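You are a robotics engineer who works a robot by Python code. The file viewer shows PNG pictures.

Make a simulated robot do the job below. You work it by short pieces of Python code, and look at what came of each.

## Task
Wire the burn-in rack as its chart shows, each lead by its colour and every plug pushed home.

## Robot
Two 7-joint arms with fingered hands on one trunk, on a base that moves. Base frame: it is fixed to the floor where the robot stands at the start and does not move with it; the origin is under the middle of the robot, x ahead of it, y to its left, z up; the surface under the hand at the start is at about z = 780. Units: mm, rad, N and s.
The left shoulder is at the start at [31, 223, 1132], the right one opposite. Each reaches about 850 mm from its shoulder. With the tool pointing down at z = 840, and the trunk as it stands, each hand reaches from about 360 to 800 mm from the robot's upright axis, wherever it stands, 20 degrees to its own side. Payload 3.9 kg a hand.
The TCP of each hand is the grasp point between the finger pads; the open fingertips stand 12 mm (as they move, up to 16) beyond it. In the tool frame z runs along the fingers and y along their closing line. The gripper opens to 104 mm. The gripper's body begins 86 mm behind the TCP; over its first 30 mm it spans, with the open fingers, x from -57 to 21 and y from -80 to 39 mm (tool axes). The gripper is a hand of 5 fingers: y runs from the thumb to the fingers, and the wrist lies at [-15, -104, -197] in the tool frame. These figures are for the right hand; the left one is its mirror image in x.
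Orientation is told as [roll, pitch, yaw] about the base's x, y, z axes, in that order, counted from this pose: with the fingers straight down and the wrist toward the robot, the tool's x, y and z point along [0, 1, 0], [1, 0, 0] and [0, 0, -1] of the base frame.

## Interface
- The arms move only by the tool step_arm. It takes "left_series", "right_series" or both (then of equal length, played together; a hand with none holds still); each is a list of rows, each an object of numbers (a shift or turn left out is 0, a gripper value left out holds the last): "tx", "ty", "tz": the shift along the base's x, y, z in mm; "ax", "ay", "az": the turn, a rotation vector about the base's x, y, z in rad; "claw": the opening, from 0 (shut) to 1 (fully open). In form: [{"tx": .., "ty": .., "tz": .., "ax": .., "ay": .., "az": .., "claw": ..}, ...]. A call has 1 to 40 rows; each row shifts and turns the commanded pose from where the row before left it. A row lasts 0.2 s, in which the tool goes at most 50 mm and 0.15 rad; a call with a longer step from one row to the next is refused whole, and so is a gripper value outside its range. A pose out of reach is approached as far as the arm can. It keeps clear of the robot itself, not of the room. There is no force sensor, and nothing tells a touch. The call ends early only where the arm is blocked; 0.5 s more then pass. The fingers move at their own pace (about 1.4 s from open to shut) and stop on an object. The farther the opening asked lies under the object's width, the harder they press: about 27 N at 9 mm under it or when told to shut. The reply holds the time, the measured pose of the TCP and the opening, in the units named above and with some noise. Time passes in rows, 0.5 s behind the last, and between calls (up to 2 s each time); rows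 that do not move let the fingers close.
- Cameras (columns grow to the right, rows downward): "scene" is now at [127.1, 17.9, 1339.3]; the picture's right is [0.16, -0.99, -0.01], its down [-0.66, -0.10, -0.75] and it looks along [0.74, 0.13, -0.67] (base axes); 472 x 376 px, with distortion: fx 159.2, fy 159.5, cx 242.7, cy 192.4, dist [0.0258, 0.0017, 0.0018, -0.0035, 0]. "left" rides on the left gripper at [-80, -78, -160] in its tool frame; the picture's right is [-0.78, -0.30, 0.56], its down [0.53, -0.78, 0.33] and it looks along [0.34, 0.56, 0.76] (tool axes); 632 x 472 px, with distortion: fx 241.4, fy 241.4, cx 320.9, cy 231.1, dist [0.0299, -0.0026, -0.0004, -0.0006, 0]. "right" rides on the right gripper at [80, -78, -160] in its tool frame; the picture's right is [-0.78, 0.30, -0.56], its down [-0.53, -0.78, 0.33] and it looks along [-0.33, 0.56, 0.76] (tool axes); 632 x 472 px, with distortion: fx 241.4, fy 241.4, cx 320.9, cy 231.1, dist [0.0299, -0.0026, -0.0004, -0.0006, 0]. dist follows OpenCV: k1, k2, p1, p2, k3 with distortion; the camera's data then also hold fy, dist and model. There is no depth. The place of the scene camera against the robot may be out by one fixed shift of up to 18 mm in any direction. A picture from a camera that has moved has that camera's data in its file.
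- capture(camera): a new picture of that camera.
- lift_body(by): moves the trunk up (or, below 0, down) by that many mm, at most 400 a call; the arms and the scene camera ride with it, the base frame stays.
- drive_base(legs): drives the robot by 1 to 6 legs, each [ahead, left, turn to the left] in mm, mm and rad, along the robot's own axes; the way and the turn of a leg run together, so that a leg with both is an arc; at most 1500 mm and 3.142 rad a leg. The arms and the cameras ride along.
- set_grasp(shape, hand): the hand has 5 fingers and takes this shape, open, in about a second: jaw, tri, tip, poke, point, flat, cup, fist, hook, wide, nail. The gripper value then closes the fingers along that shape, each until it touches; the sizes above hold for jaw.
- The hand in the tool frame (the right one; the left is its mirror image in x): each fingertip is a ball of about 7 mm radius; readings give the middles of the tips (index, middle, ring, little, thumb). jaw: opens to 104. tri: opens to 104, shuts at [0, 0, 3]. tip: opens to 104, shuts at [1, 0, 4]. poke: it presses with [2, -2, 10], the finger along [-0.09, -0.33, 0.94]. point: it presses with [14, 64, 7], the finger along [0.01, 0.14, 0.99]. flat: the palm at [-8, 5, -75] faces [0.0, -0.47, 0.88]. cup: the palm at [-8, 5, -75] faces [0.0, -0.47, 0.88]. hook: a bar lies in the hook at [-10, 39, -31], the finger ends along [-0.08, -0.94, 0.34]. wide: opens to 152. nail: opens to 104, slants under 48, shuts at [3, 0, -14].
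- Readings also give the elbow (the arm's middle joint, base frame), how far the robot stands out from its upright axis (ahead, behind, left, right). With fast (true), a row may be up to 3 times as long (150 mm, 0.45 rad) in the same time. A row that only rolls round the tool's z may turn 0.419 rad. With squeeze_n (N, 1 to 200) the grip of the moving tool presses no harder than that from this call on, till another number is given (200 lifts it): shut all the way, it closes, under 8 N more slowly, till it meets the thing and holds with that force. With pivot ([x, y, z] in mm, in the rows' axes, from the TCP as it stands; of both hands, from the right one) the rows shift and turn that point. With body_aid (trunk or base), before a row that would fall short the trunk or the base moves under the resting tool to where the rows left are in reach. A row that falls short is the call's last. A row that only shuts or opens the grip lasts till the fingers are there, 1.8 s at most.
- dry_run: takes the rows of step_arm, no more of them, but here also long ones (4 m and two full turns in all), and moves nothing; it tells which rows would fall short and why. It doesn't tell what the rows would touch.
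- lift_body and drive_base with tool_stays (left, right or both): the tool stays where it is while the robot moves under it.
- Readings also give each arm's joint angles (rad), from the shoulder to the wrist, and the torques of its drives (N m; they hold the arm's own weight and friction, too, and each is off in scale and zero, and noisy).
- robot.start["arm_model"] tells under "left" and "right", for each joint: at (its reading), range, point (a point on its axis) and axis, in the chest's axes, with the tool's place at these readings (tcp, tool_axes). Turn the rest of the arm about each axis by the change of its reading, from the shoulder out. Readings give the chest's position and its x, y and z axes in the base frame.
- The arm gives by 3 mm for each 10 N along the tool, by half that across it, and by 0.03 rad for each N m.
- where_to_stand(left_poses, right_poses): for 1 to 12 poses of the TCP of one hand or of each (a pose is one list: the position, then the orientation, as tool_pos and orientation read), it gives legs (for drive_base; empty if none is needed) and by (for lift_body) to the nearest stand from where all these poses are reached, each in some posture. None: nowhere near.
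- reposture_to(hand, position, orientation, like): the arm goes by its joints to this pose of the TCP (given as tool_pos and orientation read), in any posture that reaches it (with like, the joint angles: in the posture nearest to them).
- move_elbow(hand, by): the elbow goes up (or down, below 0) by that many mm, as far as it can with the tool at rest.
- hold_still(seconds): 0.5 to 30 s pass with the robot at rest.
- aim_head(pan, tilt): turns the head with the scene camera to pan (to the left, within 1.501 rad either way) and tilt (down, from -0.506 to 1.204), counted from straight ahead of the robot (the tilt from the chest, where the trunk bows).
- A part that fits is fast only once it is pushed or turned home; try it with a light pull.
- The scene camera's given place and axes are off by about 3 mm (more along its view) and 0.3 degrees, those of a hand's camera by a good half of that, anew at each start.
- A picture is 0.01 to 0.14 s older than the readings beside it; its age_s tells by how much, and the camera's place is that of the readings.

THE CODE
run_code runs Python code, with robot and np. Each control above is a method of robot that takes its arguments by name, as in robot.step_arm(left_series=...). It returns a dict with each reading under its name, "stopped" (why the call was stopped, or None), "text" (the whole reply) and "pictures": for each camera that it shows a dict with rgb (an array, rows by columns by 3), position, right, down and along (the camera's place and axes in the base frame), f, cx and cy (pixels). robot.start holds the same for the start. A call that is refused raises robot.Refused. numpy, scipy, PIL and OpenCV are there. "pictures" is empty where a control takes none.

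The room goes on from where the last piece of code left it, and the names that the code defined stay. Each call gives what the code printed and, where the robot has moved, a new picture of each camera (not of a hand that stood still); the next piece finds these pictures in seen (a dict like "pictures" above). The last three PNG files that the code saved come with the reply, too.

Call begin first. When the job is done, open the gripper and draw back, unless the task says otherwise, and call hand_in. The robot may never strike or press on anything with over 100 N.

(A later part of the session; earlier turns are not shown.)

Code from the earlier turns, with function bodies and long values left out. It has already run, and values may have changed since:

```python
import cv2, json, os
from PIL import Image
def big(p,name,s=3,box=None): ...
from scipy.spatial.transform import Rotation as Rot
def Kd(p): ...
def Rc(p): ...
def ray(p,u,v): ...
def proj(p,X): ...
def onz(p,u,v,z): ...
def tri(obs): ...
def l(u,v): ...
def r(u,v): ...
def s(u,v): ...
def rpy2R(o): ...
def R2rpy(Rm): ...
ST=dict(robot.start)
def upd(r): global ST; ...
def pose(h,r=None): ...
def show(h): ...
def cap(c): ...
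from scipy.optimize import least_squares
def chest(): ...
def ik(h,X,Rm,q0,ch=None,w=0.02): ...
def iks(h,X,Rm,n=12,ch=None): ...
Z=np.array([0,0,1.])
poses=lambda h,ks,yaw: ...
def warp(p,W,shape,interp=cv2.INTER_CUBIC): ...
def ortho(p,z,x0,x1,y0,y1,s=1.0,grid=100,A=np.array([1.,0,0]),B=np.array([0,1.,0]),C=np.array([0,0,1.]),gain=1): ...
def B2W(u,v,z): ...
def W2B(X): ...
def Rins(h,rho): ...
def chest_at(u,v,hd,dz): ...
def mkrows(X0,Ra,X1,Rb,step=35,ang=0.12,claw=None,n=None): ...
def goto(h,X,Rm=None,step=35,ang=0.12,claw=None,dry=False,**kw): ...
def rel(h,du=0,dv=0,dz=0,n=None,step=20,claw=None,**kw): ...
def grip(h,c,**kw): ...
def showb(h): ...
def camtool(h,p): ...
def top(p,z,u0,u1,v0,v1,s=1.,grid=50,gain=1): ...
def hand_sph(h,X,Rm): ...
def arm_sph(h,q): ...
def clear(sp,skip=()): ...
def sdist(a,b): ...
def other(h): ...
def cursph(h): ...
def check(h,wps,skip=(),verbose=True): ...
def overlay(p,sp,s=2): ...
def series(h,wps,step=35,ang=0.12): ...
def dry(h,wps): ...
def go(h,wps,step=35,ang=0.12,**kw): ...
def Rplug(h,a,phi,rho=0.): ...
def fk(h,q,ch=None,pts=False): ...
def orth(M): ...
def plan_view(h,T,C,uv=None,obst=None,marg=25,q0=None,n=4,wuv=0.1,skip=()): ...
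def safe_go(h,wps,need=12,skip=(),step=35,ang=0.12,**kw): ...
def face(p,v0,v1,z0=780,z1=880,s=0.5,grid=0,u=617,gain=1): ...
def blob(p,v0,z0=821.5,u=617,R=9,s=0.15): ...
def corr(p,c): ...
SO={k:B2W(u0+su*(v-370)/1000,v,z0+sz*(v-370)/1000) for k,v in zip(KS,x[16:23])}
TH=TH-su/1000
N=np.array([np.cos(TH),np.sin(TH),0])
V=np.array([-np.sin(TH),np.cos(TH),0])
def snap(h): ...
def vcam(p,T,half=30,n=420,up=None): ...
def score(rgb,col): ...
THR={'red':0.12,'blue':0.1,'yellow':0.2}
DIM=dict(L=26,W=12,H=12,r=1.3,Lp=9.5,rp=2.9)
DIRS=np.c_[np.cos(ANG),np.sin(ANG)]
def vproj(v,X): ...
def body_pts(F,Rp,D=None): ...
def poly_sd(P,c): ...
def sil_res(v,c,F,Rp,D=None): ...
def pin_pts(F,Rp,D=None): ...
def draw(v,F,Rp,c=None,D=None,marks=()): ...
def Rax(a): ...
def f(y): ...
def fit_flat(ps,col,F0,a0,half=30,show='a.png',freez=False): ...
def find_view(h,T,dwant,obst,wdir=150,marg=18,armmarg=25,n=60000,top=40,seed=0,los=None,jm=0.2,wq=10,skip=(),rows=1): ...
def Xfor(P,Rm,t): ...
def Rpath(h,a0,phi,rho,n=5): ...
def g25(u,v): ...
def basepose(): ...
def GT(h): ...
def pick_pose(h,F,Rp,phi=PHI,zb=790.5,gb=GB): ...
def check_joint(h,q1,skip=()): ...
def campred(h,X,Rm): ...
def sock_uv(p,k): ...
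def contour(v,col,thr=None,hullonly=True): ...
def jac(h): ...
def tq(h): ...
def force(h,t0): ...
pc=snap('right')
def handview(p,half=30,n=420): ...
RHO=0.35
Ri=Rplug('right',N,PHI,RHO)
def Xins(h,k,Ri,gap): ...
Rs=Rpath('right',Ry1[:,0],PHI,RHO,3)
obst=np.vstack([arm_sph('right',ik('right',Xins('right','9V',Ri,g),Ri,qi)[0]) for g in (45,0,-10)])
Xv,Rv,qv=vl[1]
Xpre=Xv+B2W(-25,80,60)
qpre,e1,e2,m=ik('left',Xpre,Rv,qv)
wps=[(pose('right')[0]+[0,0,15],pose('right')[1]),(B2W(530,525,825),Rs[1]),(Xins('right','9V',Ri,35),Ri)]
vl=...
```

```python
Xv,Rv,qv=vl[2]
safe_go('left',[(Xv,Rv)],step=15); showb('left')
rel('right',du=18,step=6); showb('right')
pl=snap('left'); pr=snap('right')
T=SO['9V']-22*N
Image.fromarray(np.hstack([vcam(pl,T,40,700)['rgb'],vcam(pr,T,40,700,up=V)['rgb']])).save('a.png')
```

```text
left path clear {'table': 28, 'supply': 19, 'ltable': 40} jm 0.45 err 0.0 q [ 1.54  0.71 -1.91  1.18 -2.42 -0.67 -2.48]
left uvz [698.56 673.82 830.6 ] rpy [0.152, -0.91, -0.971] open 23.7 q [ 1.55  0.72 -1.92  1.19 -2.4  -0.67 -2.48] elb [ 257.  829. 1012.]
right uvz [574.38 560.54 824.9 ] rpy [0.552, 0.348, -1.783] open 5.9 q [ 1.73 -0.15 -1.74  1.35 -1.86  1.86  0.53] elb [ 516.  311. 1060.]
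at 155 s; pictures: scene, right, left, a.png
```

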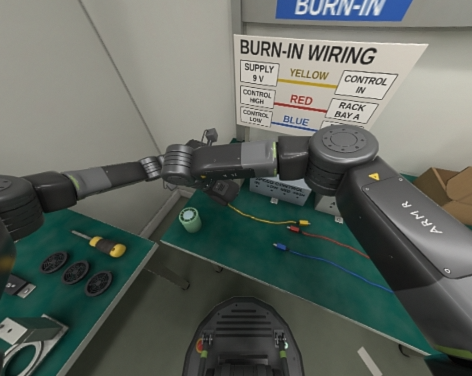

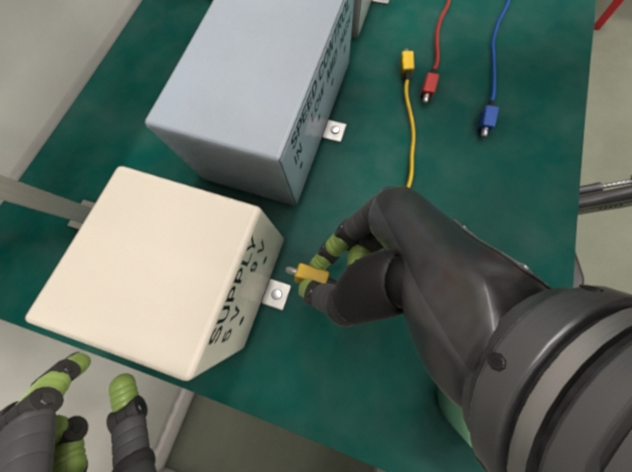

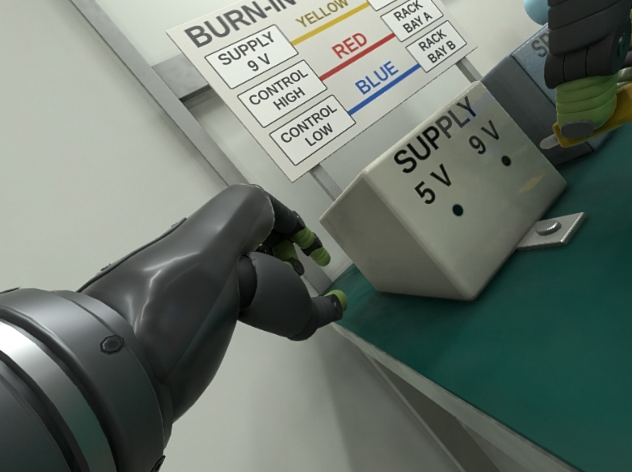

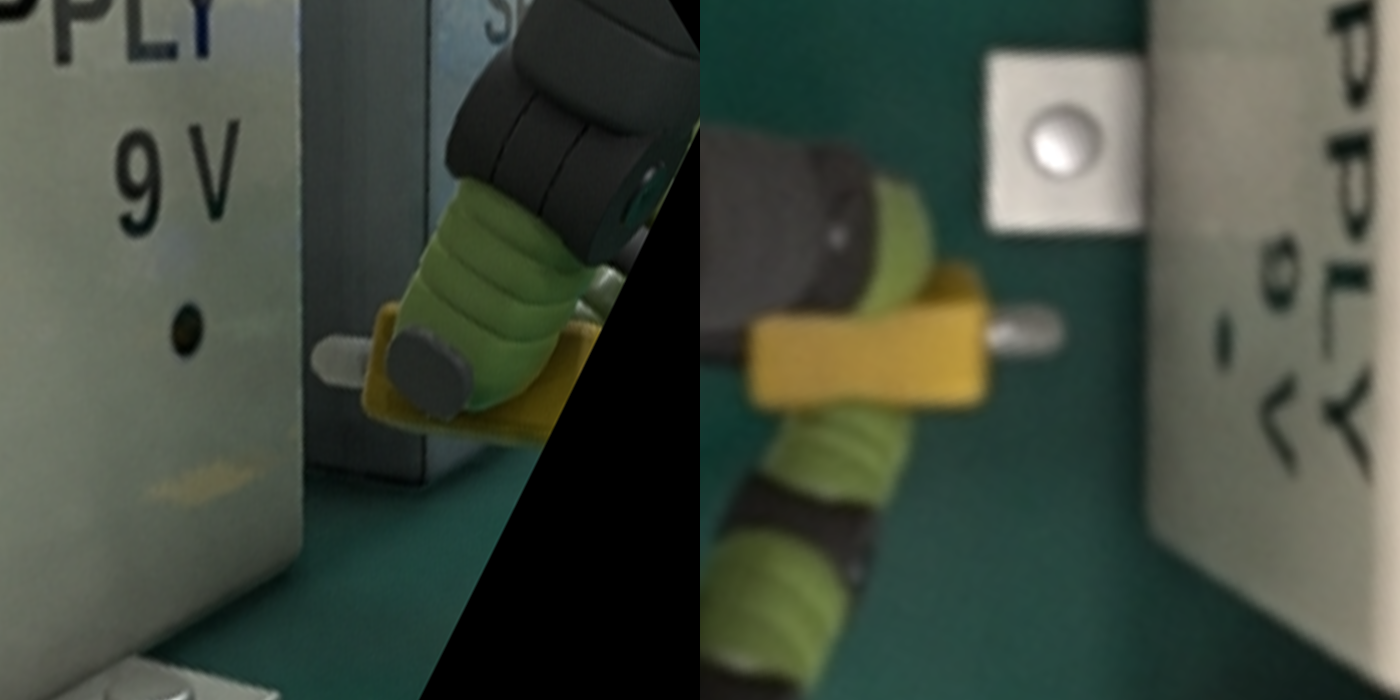

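```python
from scipy.ndimage import map_coordinates
def sock_fix(p,k,uv=None,R=7):
    """turn the picture's camera so that the socket falls where it is seen"""
    S_=SO[k]
    if uv is None:
        v=vcam(p,S_,R,140); g=cv2.GaussianBlur(v['rgb'][...,2].astype(float),(0,0),4); yy,xx=np.mgrid[:140,:140]
        i,j=np.unravel_index(np.argmin(g+1e3*(np.hypot(yy-69.5,xx-69.5)>45)),g.shape); mn=g[i,j]; bg=np.percentile(g,60); g=v['rgb'][...,2].astype(float)
        for it in range(4):
            w=np.clip((bg-g)/(bg-mn)-0.3,0,0.5)*(np.hypot(yy-i,xx-j)<45); i,j=(w*yy).sum()/w.sum(),(w*xx).sum()/w.sum()
        d=Rc(v)@np.array([(j-v['cx'])/v['f'],(i-v['cy'])/v['f'],1])
    else: d=ray(p,*uv)[1]
    e=S_-p['position']; d=d/np.linalg.norm(d); D=np.linalg.norm(e); e=e/D
    Rr=Rot.from_rotvec(np.cross(d,e)).as_matrix(); q=dict(p); q['right'],q['down'],q['along']=(Rr@Rc(p)).T; q['fix']=np.linalg.norm(np.cross(d,e))*D
    return q
def edge_pts(v,F,Rp,col,rng,imgs,umax=None):
    out=[]; mp=v['mmpx']; Bp=vproj(v,body_pts(F,Rp)); Pp=vproj(v,pin_pts(F,Rp))
    for kind,Q in (('b',(Bp[:,None]+DIRS[::10]*DIM['r']/mp).reshape(-1,2)),('p',Pp)):
        H=Q[cv2.convexHull(Q.astype(np.float32),returnPoints=False)[:,0]]; H=np.vstack([H,H[:1]]); s_=np.r_[0,np.cumsum(np.linalg.norm(np.diff(H,axis=0),axis=1))]
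        t=np.arange(0,s_[-1],(0.9 if kind=='b' else 0.5)/mp); f_=lambda t:np.c_[np.interp(t%s_[-1],s_,H[:,0]),np.interp(t%s_[-1],s_,H[:,1])]
        c=f_(t); tg=f_(t+3)-f_(t-3); n=np.c_[tg[:,1],-tg[:,0]]; n/=np.linalg.norm(n,axis=1)[:,None]; n*=np.sign(((c-H.mean(0))*n).sum(1))[:,None]
        ok=(poly_sd(Pp,c)*mp>0.8) if kind=='b' else (poly_sd(Bp,c)*mp-DIM['r']>1.0)
        c,n=c[ok],n[ok]
        if not len(c): continue
        o=np.arange(-rng/mp,rng/mp+.1,.5); G=c[:,None]+n[:,None]*o[None,:,None]; dd=0.35/mp
        def samp(im,G): return np.stack([map_coordinates(im[...,i],[G[...,1],G[...,0]],order=1,mode='nearest') for i in range(im.shape[2])],-1)
        a,b=samp(imgs,G-n[:,None]*dd),samp(imgs,G+n[:,None]*dd)
        g=np.linalg.norm((a-b)[...,:3],axis=2); j=np.argmax(g*np.exp(-.5*(o*mp/rng/1.3)**2),1); ar=np.arange(len(c)); E=G[ar,j]
        ins,outs=samp(imgs,E-n*1.0/mp),samp(imgs,E+n*1.0/mp)
        ok=(g[ar,j]>5)&(j>0)&(j<len(o)-1)&(outs[:,4]>.99)&(ins[:,4]>.99)
        if kind=='b': ok&=(ins[:,3]>THR[col])&(outs[:,3]<ins[:,3]*0.6)&(outs[:,5]<.5)
        else: ok&=(ins[:,3]<THR[col])&(ins[:,:3].mean(1)>outs[:,:3].mean(1)-25)
        out.append((kind,E[ok]))
    return out
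def vimgs(v,col):
    rgb=cv2.GaussianBlur(v['rgb'].astype(np.float32),(0,0),1.5); r_,g,b=rgb[...,0],rgb[...,1],rgb[...,2]
    fing=((g>r_*1.08)&(r_>b*1.25)&(g>b*1.5)).astype(np.float32)
    return np.dstack([rgb,score(rgb,col),(v['rgb'].sum(2)>0).astype(np.float32),fing])
def fit_plug(ps,col,F,Rp,rngs=(2.5,1.8,1.2,1.0),half=32,n=600,wroll=3,wang=1,name='a.png',sock=None,T=None):
    T=F-5*Rp[:,0] if T is None else T
    vs=[vcam(p,T,half,n,up=(Z if abs((T-p['position'])[2])/np.linalg.norm(T-p['position'])<0.8 else N)) for p in ps]; ims=[vimgs(v,col) for v in vs]; R00=Rp.copy(); F0=F.copy()
    for rng in rngs:
        E=[edge_pts(v,F,Rp,col,rng,im) for v,im in zip(vs,ims)]
        def f(y):
            F2=F+y[:3]; R2=Rp@Rot.from_rotvec(y[3:6]/20).as_matrix(); r_=[]
            for i,(v,e) in enumerate(zip(vs,E)):
                for kind,c in e:
                    if len(c): r_+=list(sil_res(v,c,F2,R2)-y[6+i] if kind=='b' else poly_sd(vproj(v,pin_pts(F2,R2)),c)*v['mmpx']-y[6+i])
            rv=Rot.from_matrix(R00.T@R2).as_rotvec()
            return np.r_[r_,rv*[wroll,wang,wang],(F2-F0)*0.03,y[6:]*1.5]
        y=least_squares(f,np.zeros(6+len(vs)),loss='cauchy',f_scale=rng/4).x; F=F+y[:3]; Rp=Rp@Rot.from_rotvec(y[3:6]/20).as_matrix()
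    out=[]
    for v,e in zip(vs,E):
        im=draw(v,F,Rp,None)
        for kind,c in e:
            for q in c: cv2.circle(im,(int(q[0]),int(q[1])),1,(255,0,0),-1)
        if sock is not None:
            a=np.linspace(0,2*np.pi,24); ring=SO[sock]+3.3*(np.cos(a)[:,None]*V+np.sin(a)[:,None]*Z)
            cv2.polylines(im,[(vproj(v,ring)*16).astype(np.int32)],True,(255,0,255),1,cv2.LINE_AA,4)
            cv2.polylines(im,[(vproj(v,np.array([SO[sock],SO[sock]-60*N]))*16).astype(np.int32)],False,(255,0,255),1,cv2.LINE_AA,4)
        out.append(im)
    if name: Image.fromarray(np.hstack(out)).save(name)
    if sock is not None:
        a=W2B(Rp[:,0]); tip=W2B(F+DIM['Lp']*Rp[:,0]-SO[sock]); yv=W2B(Rp[:,1])
        print('tip-socket u,v,z',tip,'front',W2B(F-SO[sock]),'yaw,pitch,roll deg',np.degrees([np.arctan2(a[1],a[0]),np.arcsin(a[2]),np.arctan2(yv[2],yv[1])]).round(1),'n',[[len(c) for k,c in e] for e in E],'fix',[round(float(p.get('fix',0)),1) for p in ps])
    return F,Rp
ql,qr=sock_fix(pl,'9V'),sock_fix(pr,'9V')
va,vb=vcam(pl,T,40,700),vcam(pr,T,40,700,up=V)
def vpix(v,p,u,w): return proj(p,v['position']+Rc(v)@np.array([(u-v['cx'])/v['f'],(w-v['cy'])/v['f'],1])*100)
tip0,e=tri([(ql,*vpix(va,pl,315,359)),(qr,*vpix(vb,pr,362,330))]); print(W2B(tip0-SO['9V']),e)
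Rp0=Rot.from_rotvec(N*RHO).as_matrix()@Rax(N)
Fh,Rh=fit_plug([ql,qr],'yellow',tip0-9.5*N,Rp0,sock='9V',wroll=1)
```

```text
[-19.04   1.71  -1.1 ] [0.04 0.04]
tip-socket u,v,z [-19.44   1.81  -0.91] front [-28.94   1.94  -0.68] yaw,pitch,roll deg [-0.7 -1.4 22.4] n [[21, 28], [29, 38]] fix [0.5, 1.3]
at 155 s; pictures: a.png
```

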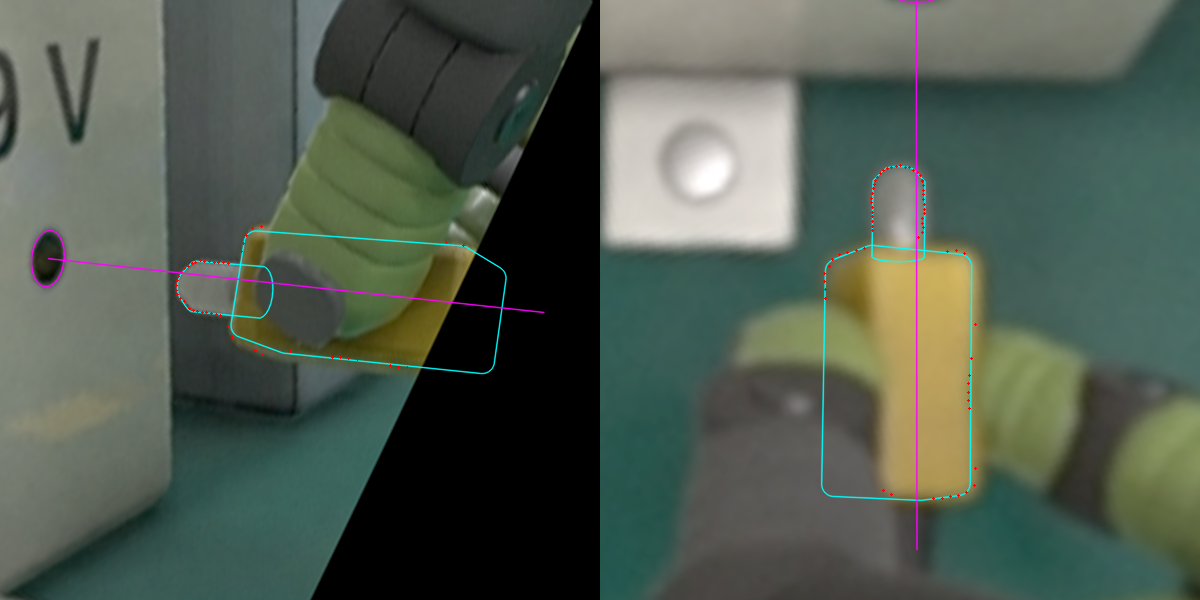

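```python
def measure(h,k,col,dmove=(0,0,0),name='a.png',cams=None,**kw):
    global Fh,Rh,ql,qr
    ps=[sock_fix(snap(c),k) for c in (cams or [other(h),h])]
    Fh,Rh=fit_plug(ps,col,Fh+B2W(*dmove),Rh,sock=k,wroll=1,name=name,**kw); LASTP[:]=ps
    return W2B(Fh+DIM['Lp']*Rh[:,0]-SO[k])
LASTP=[]
d=(15,-1.8,0.9); rel('right',*d,step=4); e=measure('right','9V','yellow',d); showb('right')
```

```text
tip-socket u,v,z [-4.4   1.47 -0.82] front [-13.89   1.28  -0.73] yaw,pitch,roll deg [ 1.1 -0.6 21.6] n [[23, 19], [38, 38]] fix [0.6, 1.8]
right uvz [589.37 557.44 824.2 ] rpy [0.554, 0.346, -1.783] open 5.9 q [ 1.74 -0.14 -1.75  1.32 -1.87  1.84  0.49] elb [ 515.  307. 1064.]
at 156 s; pictures: scene, right, a.png
```

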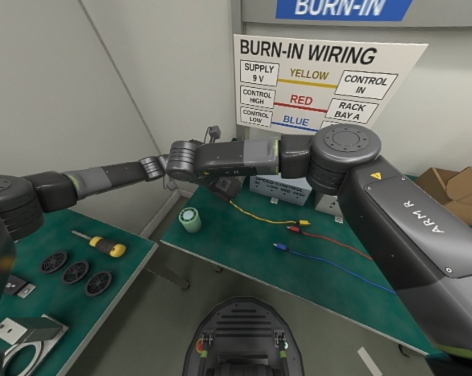

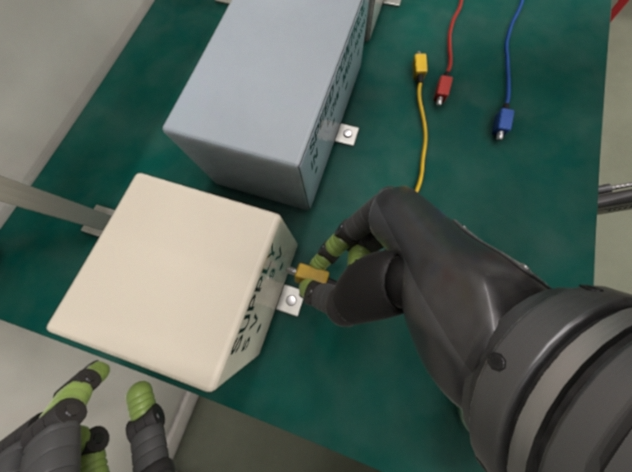

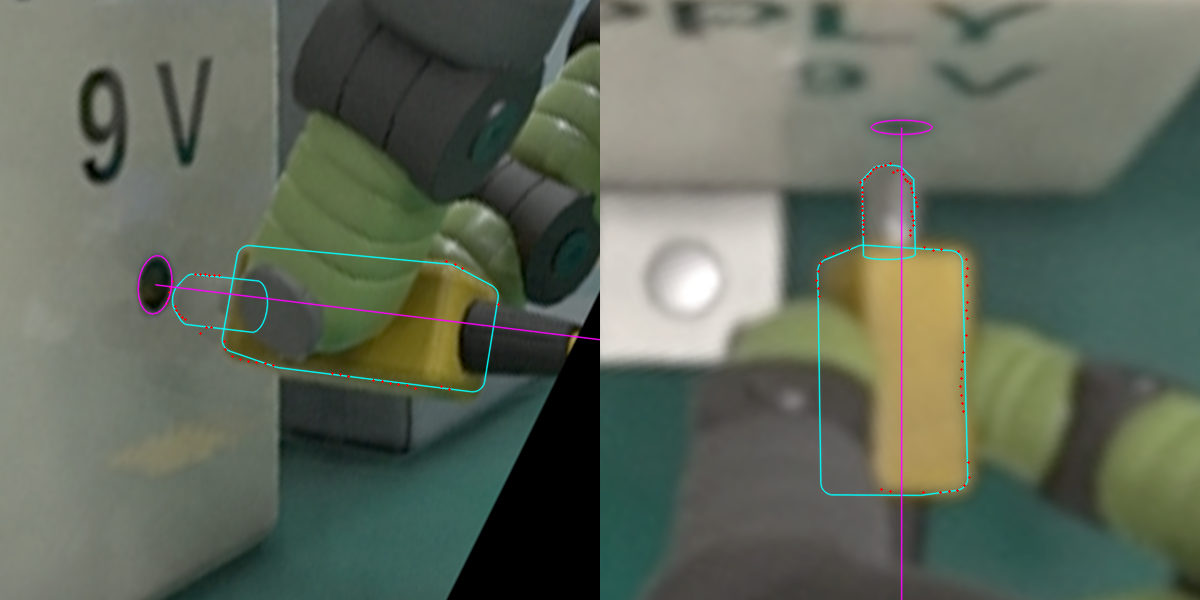

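```python
def look(h,k,half=18,n=600,name='a.png',cams=None,fix=True,prev=None,back=8):
    ps=[snap(c) for c in (cams or [other(h),h])]; out=[]
    if prev is not None:
        ps=[dict(p,**{a:q[a] for a in ('position','right','down','along')}) if p['h']!=h else p for p,q in zip(ps,prev)]
    elif fix: ps=[sock_fix(p,k) for p in ps]
    T=SO[k]-back*N
    for p in ps:
        v=vcam(p,T,half,n,up=(Z if abs((T-p['position'])[2])/np.linalg.norm(T-p['position'])<0.8 else N))
        im=v['rgb'].astype(float); lo,hi=np.percentile(im,[0.5,99.5]); im=np.clip((im-lo)/(hi-lo),0,1)**0.85*255; im=im.astype(np.uint8).copy(); ov=im.copy()
        a=np.linspace(0,2*np.pi,24); ring=3.3*(np.cos(a)[:,None]*V+np.sin(a)[:,None]*Z)
        cv2.polylines(ov,[(vproj(v,SO[k]+ring)*16).astype(np.int32)],True,(255,0,255),1,cv2.LINE_AA,4)
        sd=np.cross(N,v['along']); sd/=np.linalg.norm(sd)
        for s_ in (-2.8,2.8): cv2.polylines(ov,[(vproj(v,np.array([SO[k],SO[k]-16*N])+s_*sd)*16).astype(np.int32)],False,(0,255,255),1,cv2.LINE_AA,4)
        for g in (5,10,15):
            cv2.polylines(ov,[(vproj(v,np.array([SO[k]-g*N-sd*.6,SO[k]-g*N+sd*.6]))*16).astype(np.int32)],False,(255,0,0),1,cv2.LINE_AA,4)
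        out.append(cv2.addWeighted(im,.35,ov,.65,0))
    if name: Image.fromarray(np.hstack(out)).save(name)
    LASTP[:]=ps; return np.hstack(out)
d=(2,-0.7,1.1); rel('right',*d,n=2); Fh=Fh+B2W(*d); look('right','9V'); showb('right')
```

```text
right uvz [591.48 556.66 825.1 ] rpy [0.554, 0.346, -1.783] open 5.9 q [ 1.74 -0.13 -1.75  1.33 -1.87  1.84  0.48] elb [ 521.  305. 1063.]
at 157 s; pictures: scene, a.png
```

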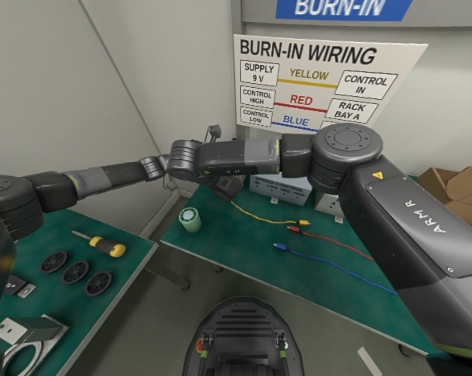

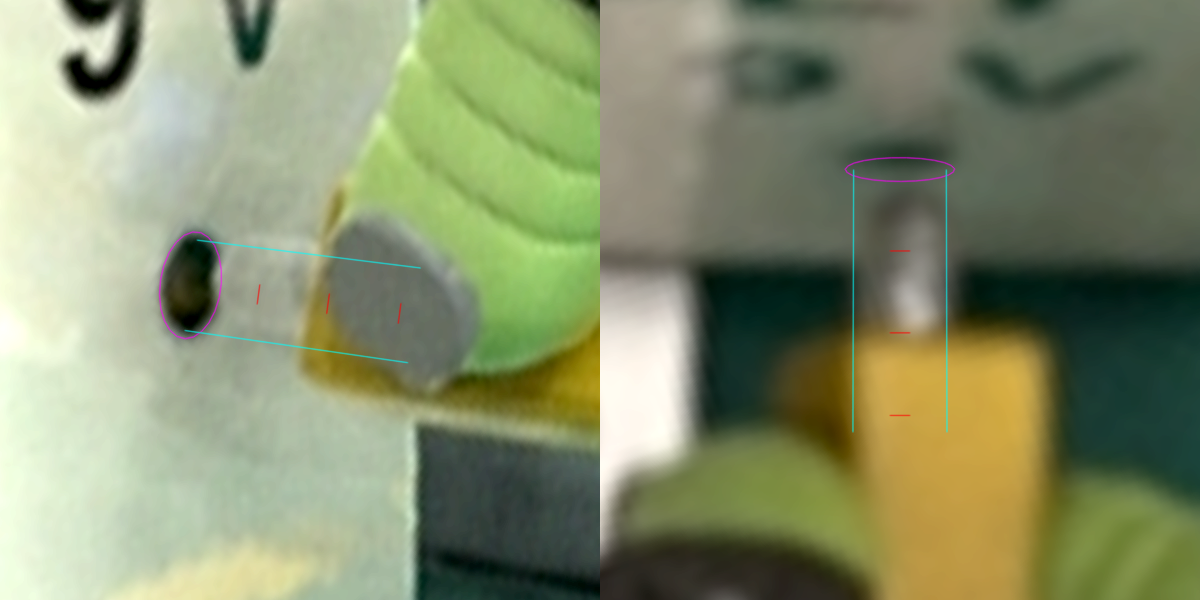

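```python
PREV=list(LASTP); t0=tq('right'); X0=pose('right')[0]
rel('right',1.0,0.4,-0.5,n=1); print(W2B(pose('right')[0]-X0),force('right',t0))
for i in range(4):
    rel('right',1.5,n=1); F_=force('right',t0); print(W2B(pose('right')[0]-X0),F_)
    if F_[0]>7: break
look('right','9V',prev=PREV,fix=False);
```

```text
[0.77 2.11 0.  ] [-0.29  0.76 -1.15]
[1.28 0.69 0.3 ] [ 0.39  0.28 -0.81]
[3.11 1.7  0.1 ] [ 2.    0.29 -0.1 ]
[4.96 1.17 0.5 ] [ 3.    1.74 -0.22]
[ 4.36  1.15 -0.4 ] [ 3.9   2.98 -0.69]
at 159 s; pictures: scene, right, a.png
```

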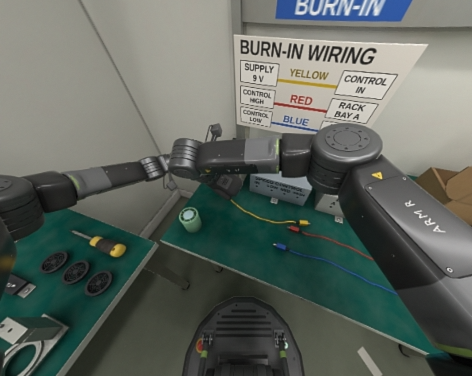

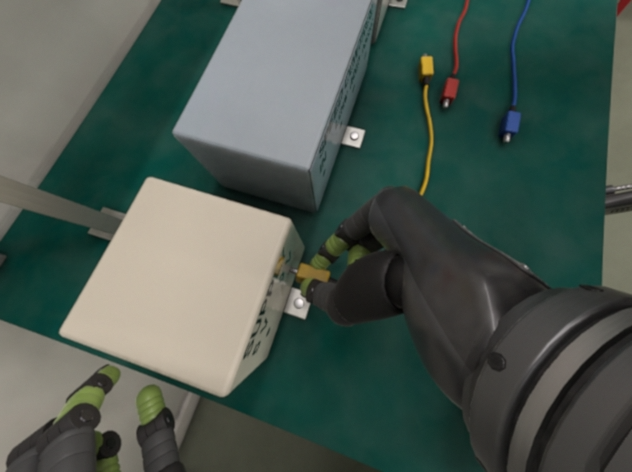

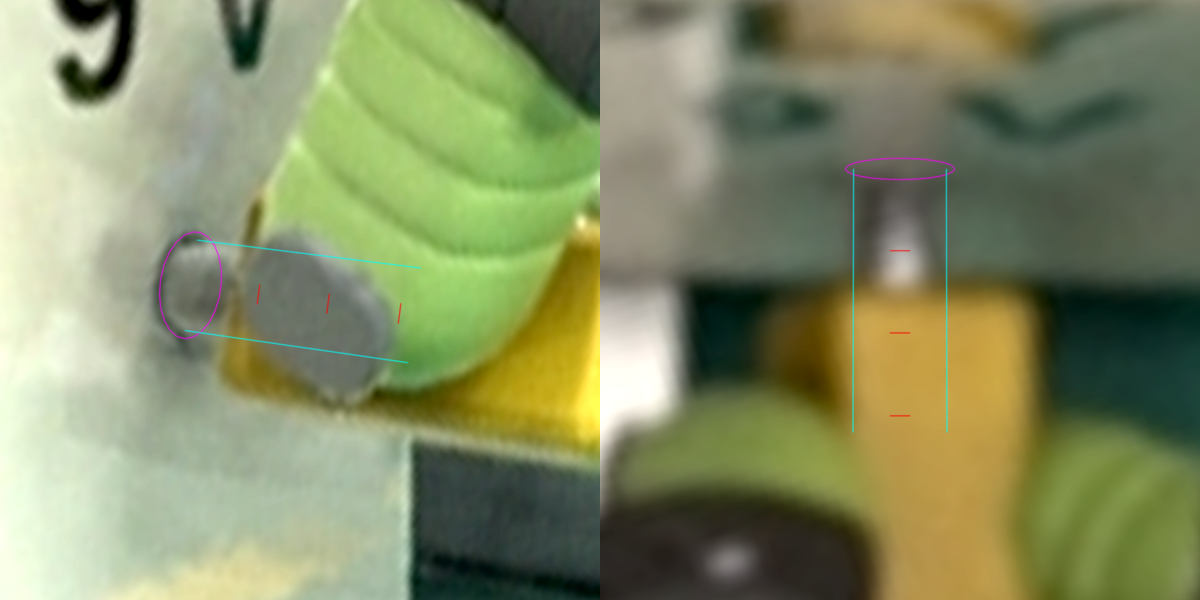

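```python
ims=[]
for j in range(2):
    for i in range(3):
        rel('right',1.5,n=1); F_=force('right',t0); print(W2B(pose('right')[0]-X0),F_,ST['right_opening'])
        if F_[0]>16: break
    ims.append(look('right','9V',half=24,prev=PREV,fix=False,back=14,name=None))
    if F_[0]>16: break
Image.fromarray(np.vstack(ims)).save('a.png')
```

```text
[ 7.72 -0.69 -1.  ] [ 5.16  2.21 -0.19] 4.8
[ 8.25 -0.78 -1.  ] [ 6.53  1.51 -0.27] 4.8
[7.73 1.16 1.5 ] [7.41 1.22 0.24] 4.8
[8.17 0.54 0.2 ] [ 9.8   3.53 -0.51] 4.5
[10.91  1.13  0.5 ] [ 8.21  1.48 -0.04] 4.5
[12.6   0.88 -0.9 ] [ 8.31  3.37 -0.41] 4.5
at 163 s; pictures: scene, right, a.png
```

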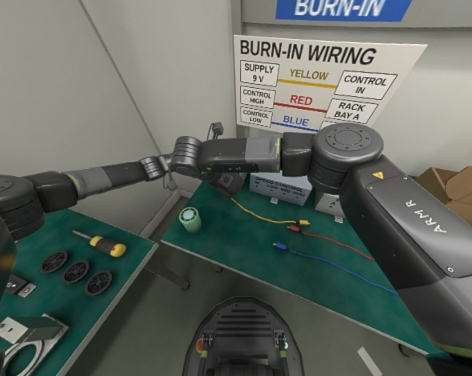

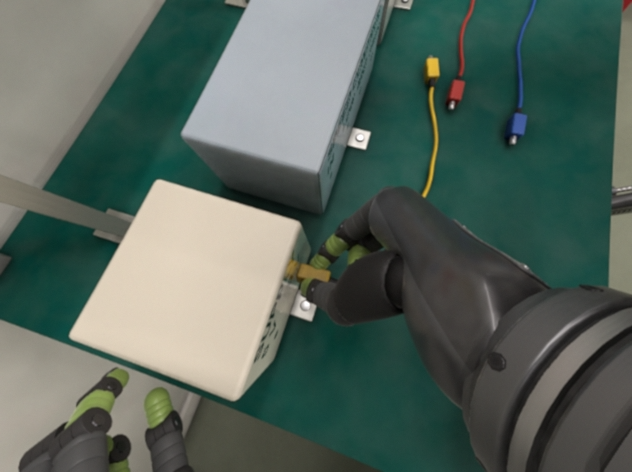

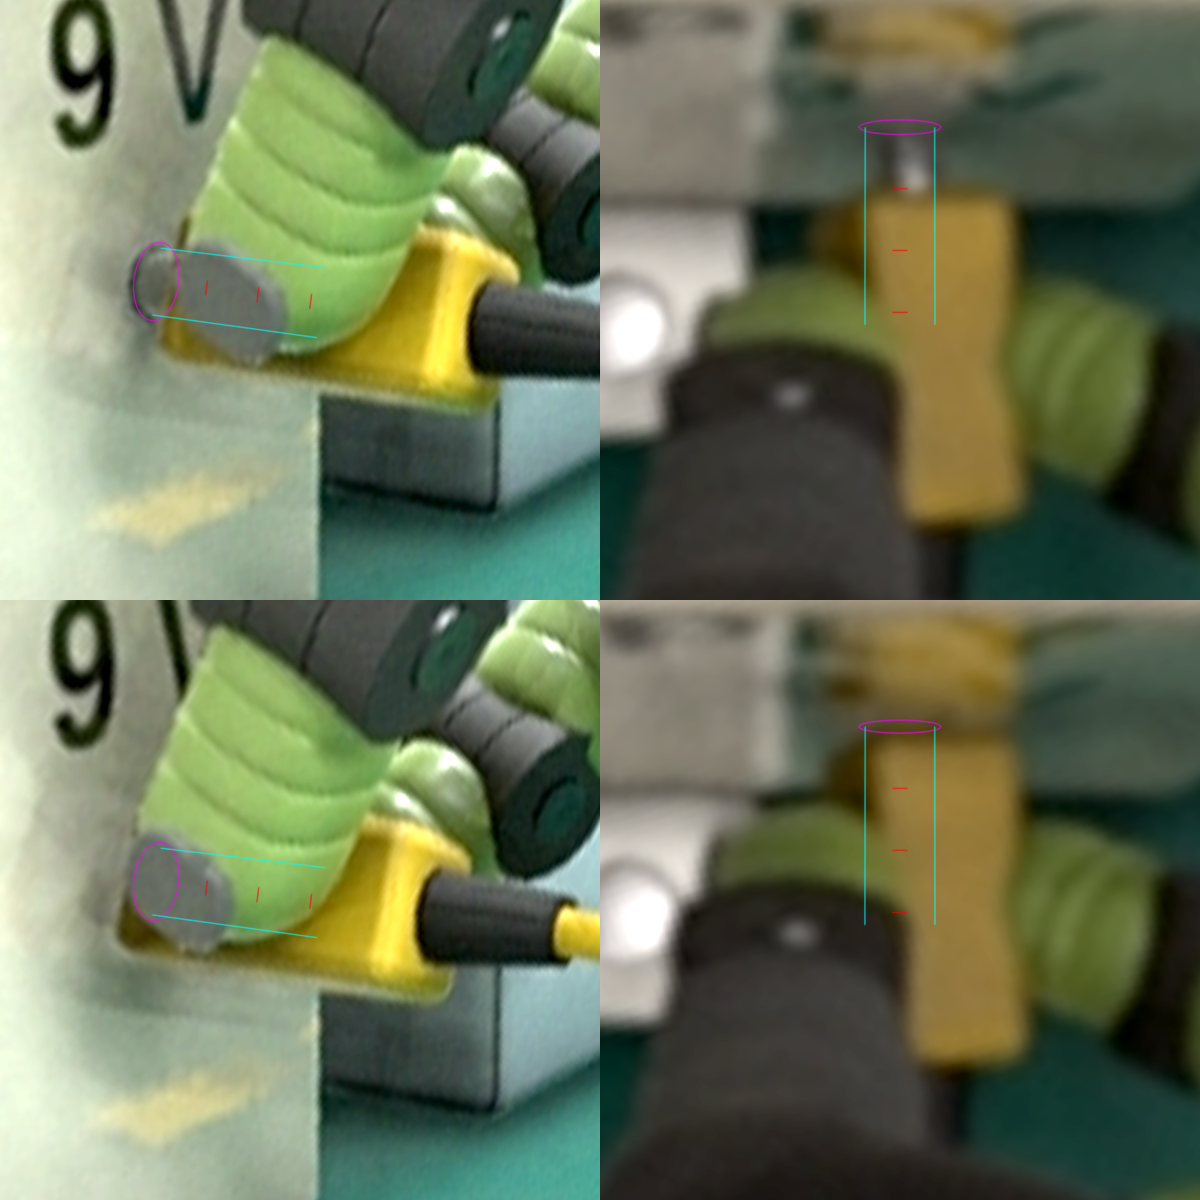

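```python
ims=[]
for j in range(2):
    for i in range(2):
        rel('right',1.5,n=1); F_=force('right',t0); print(W2B(pose('right')[0]-X0),F_,ST['right_opening'])
        if F_[0]>17: break
    ims.append(look('right','9V',half=24,prev=PREV,fix=False,back=14,name=None))
    if F_[0]>17: break
Image.fromarray(np.vstack(ims)).save('a.png')
```

```text
[11.5   2.18  0.7 ] [10.38  1.82 -0.31] 4.5
[11.81  2.65  0.6 ] [13.05  3.42 -0.65] 4.5
[12.3   1.33 -0.6 ] [15.67  2.59 -0.23] 4.5
[12.79  1.43 -0.5 ] [17.26  3.62 -0.62] 4.5
at 165 s; pictures: scene, a.png
```

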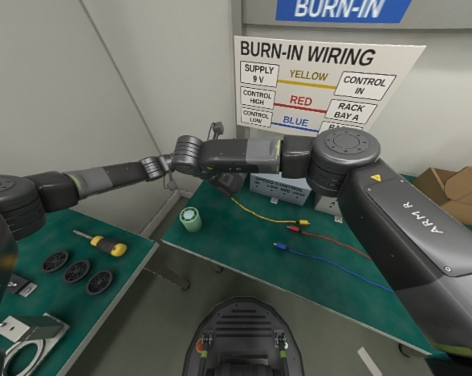

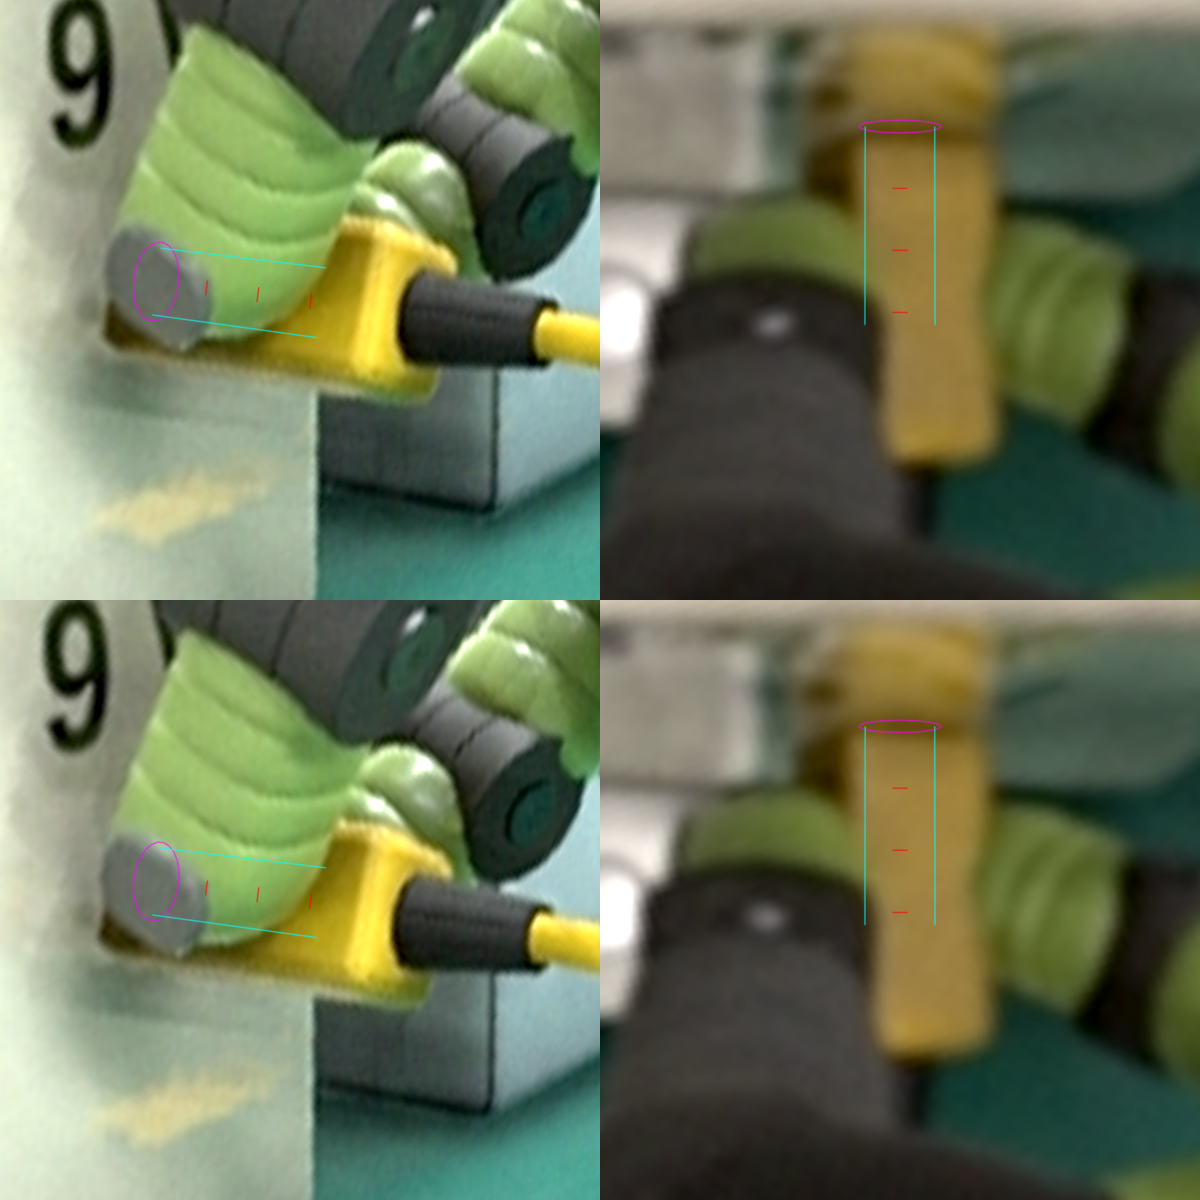

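```python
ims=[]
for d in (-4,-4,-1.5,-1.5,-1.5):
    rel('right',d,n=2); F_=force('right',t0); print(W2B(pose('right')[0]-X0),F_)
    if F_[0]<-2.5: break
look('right','9V',half=24,prev=PREV,fix=False,back=14);
```

```text
[12.51  1.27 -0.4 ] [11.03  0.82  0.07]
[12.29  1.84  0.8 ] [ 3.02 -0.69  0.65]
[12.04  1.58  0.8 ] [ 1.4  -1.84  0.25]
[12.75  1.12  0.4 ] [-1.16 -1.31 -0.82]
[11.49  1.77 -0.3 ] [-4.88 -0.73 -0.19]
at 169 s; pictures: scene, a.png
```

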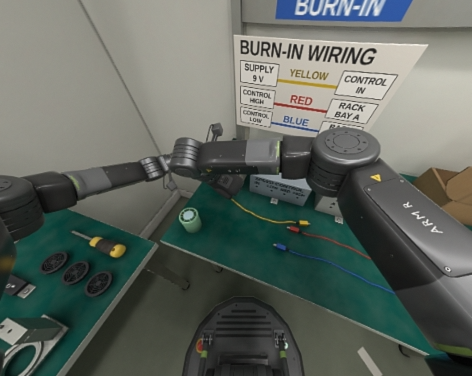

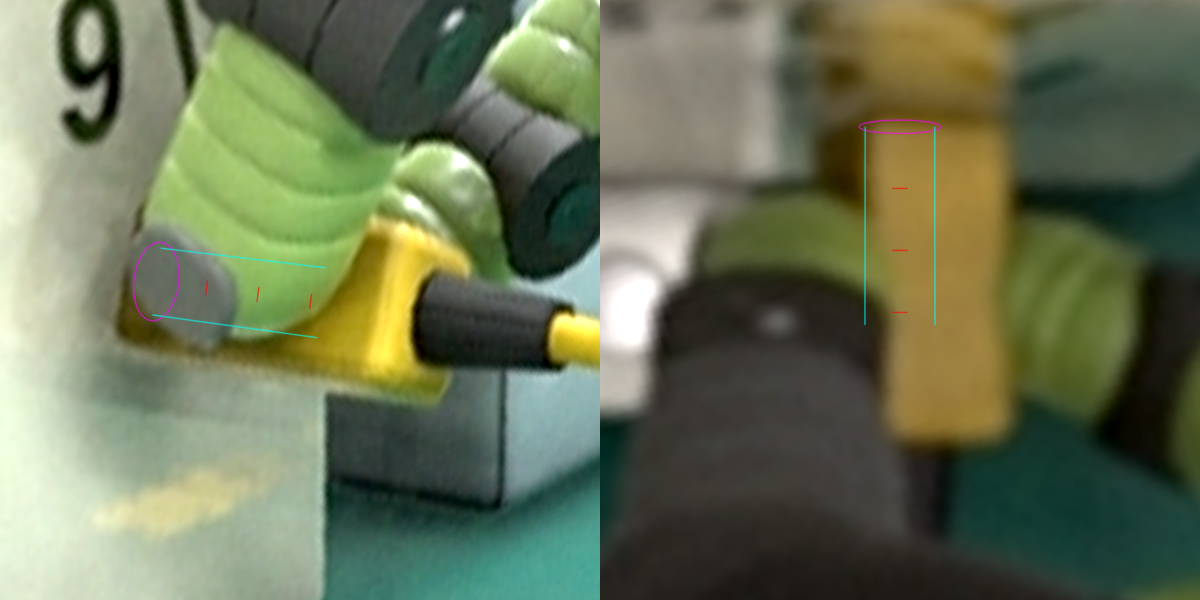

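```python
rel('right',10,step=2); print(force('right',t0))
rel('right',-5.5,n=3); print(force('right',t0))
grip('right',0.22); print(ST['right_opening'],force('right',t0))
X,Rm=pose('right')
go('right',[(X-Rm[:,2]*40,Rm)],step=8); showb('right')
look('right','9V',half=30,prev=PREV,fix=False,back=14);
```

```text
[11.01  2.81 -1.29]
[ 2.92 -0.71 -0.73]
22.2 [-0.86  0.27 -0.08]
right uvz [585.41 545.94 857.3 ] rpy [0.559, 0.349, -1.782] open 22.0 q [ 1.77 -0.09 -1.68  1.41 -1.86  1.92  0.5 ] elb [ 527.  295. 1074.]
at 174 s; pictures: scene, right, a.png
```

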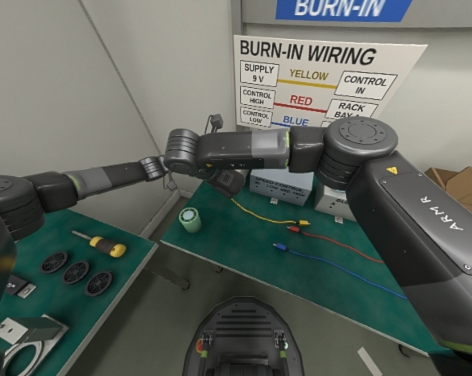

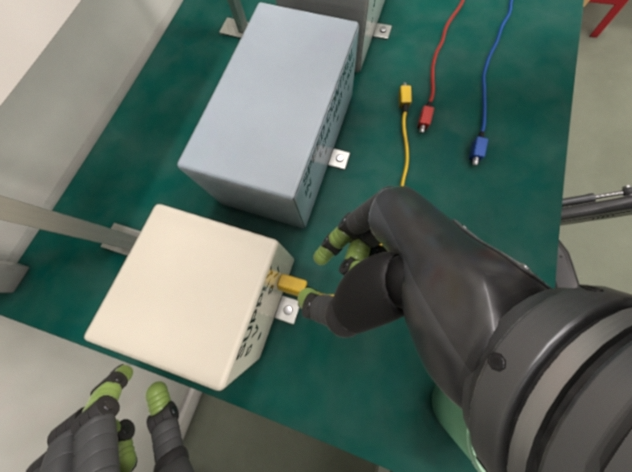

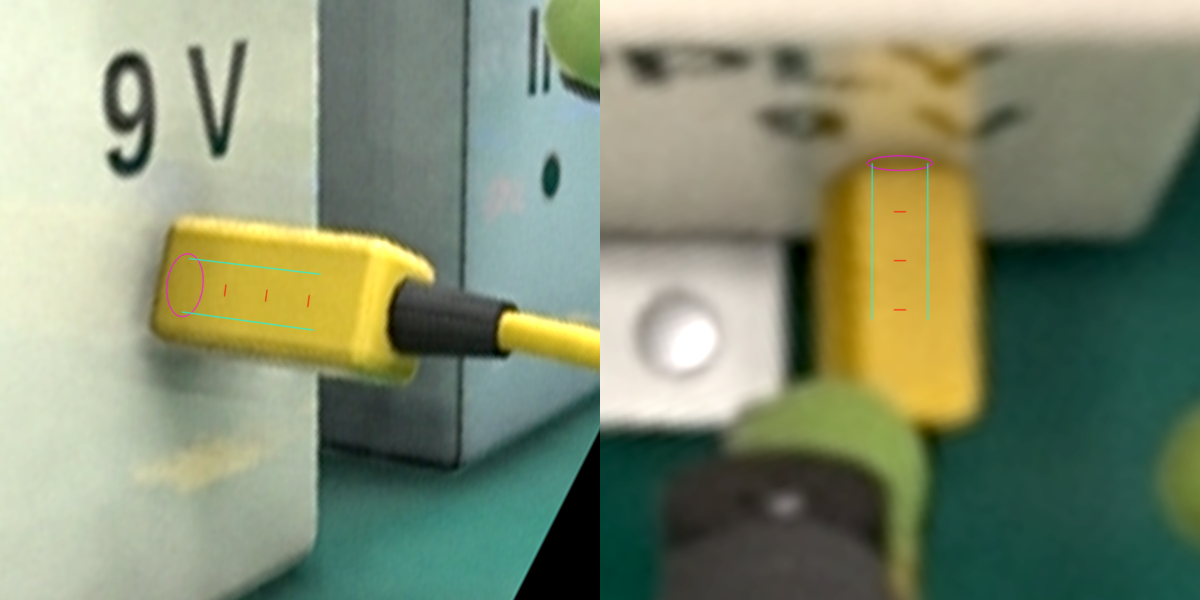

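```python
def gap_fit(ps,k,col,roll,name='a.png'):
    Rp=Rot.from_rotvec(N*roll).as_matrix()@Rax(N); T=SO[k]-12*N
    vs=[vcam(p,T,28,500,up=(Z if abs((T-p['position'])[2])/np.linalg.norm(T-p['position'])<0.8 else N)) for p in ps]; ims=[vimgs(v,col) for v in vs]; y=np.array([0,roll,0.])
    for rng in (2.5,1.5,1.0):
        PR=lambda y:(SO[k]-y[0]*N,Rot.from_rotvec(N*y[1]).as_matrix()@Rax(N))
        E=[edge_pts(v,*PR(y),col,rng,im)[0][1] for v,im in zip(vs,ims)]
        y=least_squares(lambda y:np.concatenate([sil_res(v,c,*PR(y))-y[2] for v,c in zip(vs,E) if len(c)]+[[y[2]*2]]),y,loss='cauchy',f_scale=.4).x
    print(k,'gap',round(y[0],2),'roll',round(np.degrees(y[1]),1),'grow',round(y[2],2))
    out=np.hstack([draw(v,*PR(y),c) for v,c in zip(vs,E)])
    if name: Image.fromarray(out).save(name)
    return out
gap_fit(LASTP[:1],'9V','yellow',0.38)
X,Rm=pose('right')
safe_go('right',[(X+B2W(-30,-20,50),Rm),(B2W(500,330,920),Rplug('right',B2W(.5,.87,0),0.3)),(B2W(520,190,860),rpy2R([0,0,TH]))]); showb('right')
pr=snap('right'); Image.fromarray(top(pr,789,400,640,200,600,0.35,20)).save('b.png')
```

```text
9V gap 0.43 roll 26.0 grow 0.21
right path clear {'supply': 40, 'control': 47, 'rack': 59} jm 0.0 err 25.9 q [ 1.46  1.27 -1.25  2.51 -2.07  1.69 -1.63]
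NOT MOVED 40 right hand would fall short: row 9, 10, 11, 12 (row 9: joint 4 at its end (1 is at the shoulder); short by 40.0 mm and 0.157 rad; the last pose is in reach with the trunk moved by 100.0 mm; with body_aid the robot looks for a place from which the rows are in reach)
right fingertips at the last pose, as now bent (base frame): [[566.0, 73.0, 855.0], [542.0, 69.0, 907.0], [535.0, 54.0, 915.0], [532.0, 44.0, 922.0], [529.0, 81.0, 856.0]]
right uvz [585.41 545.94 857.3 ] rpy [0.559, 0.349, -1.782] open 22.0 q [ 1.77 -0.09 -1.68  1.41 -1.86  1.92  0.5 ] elb [ 527.  295. 1074.]
at 174 s; pictures: scene, a.png, b.png
```

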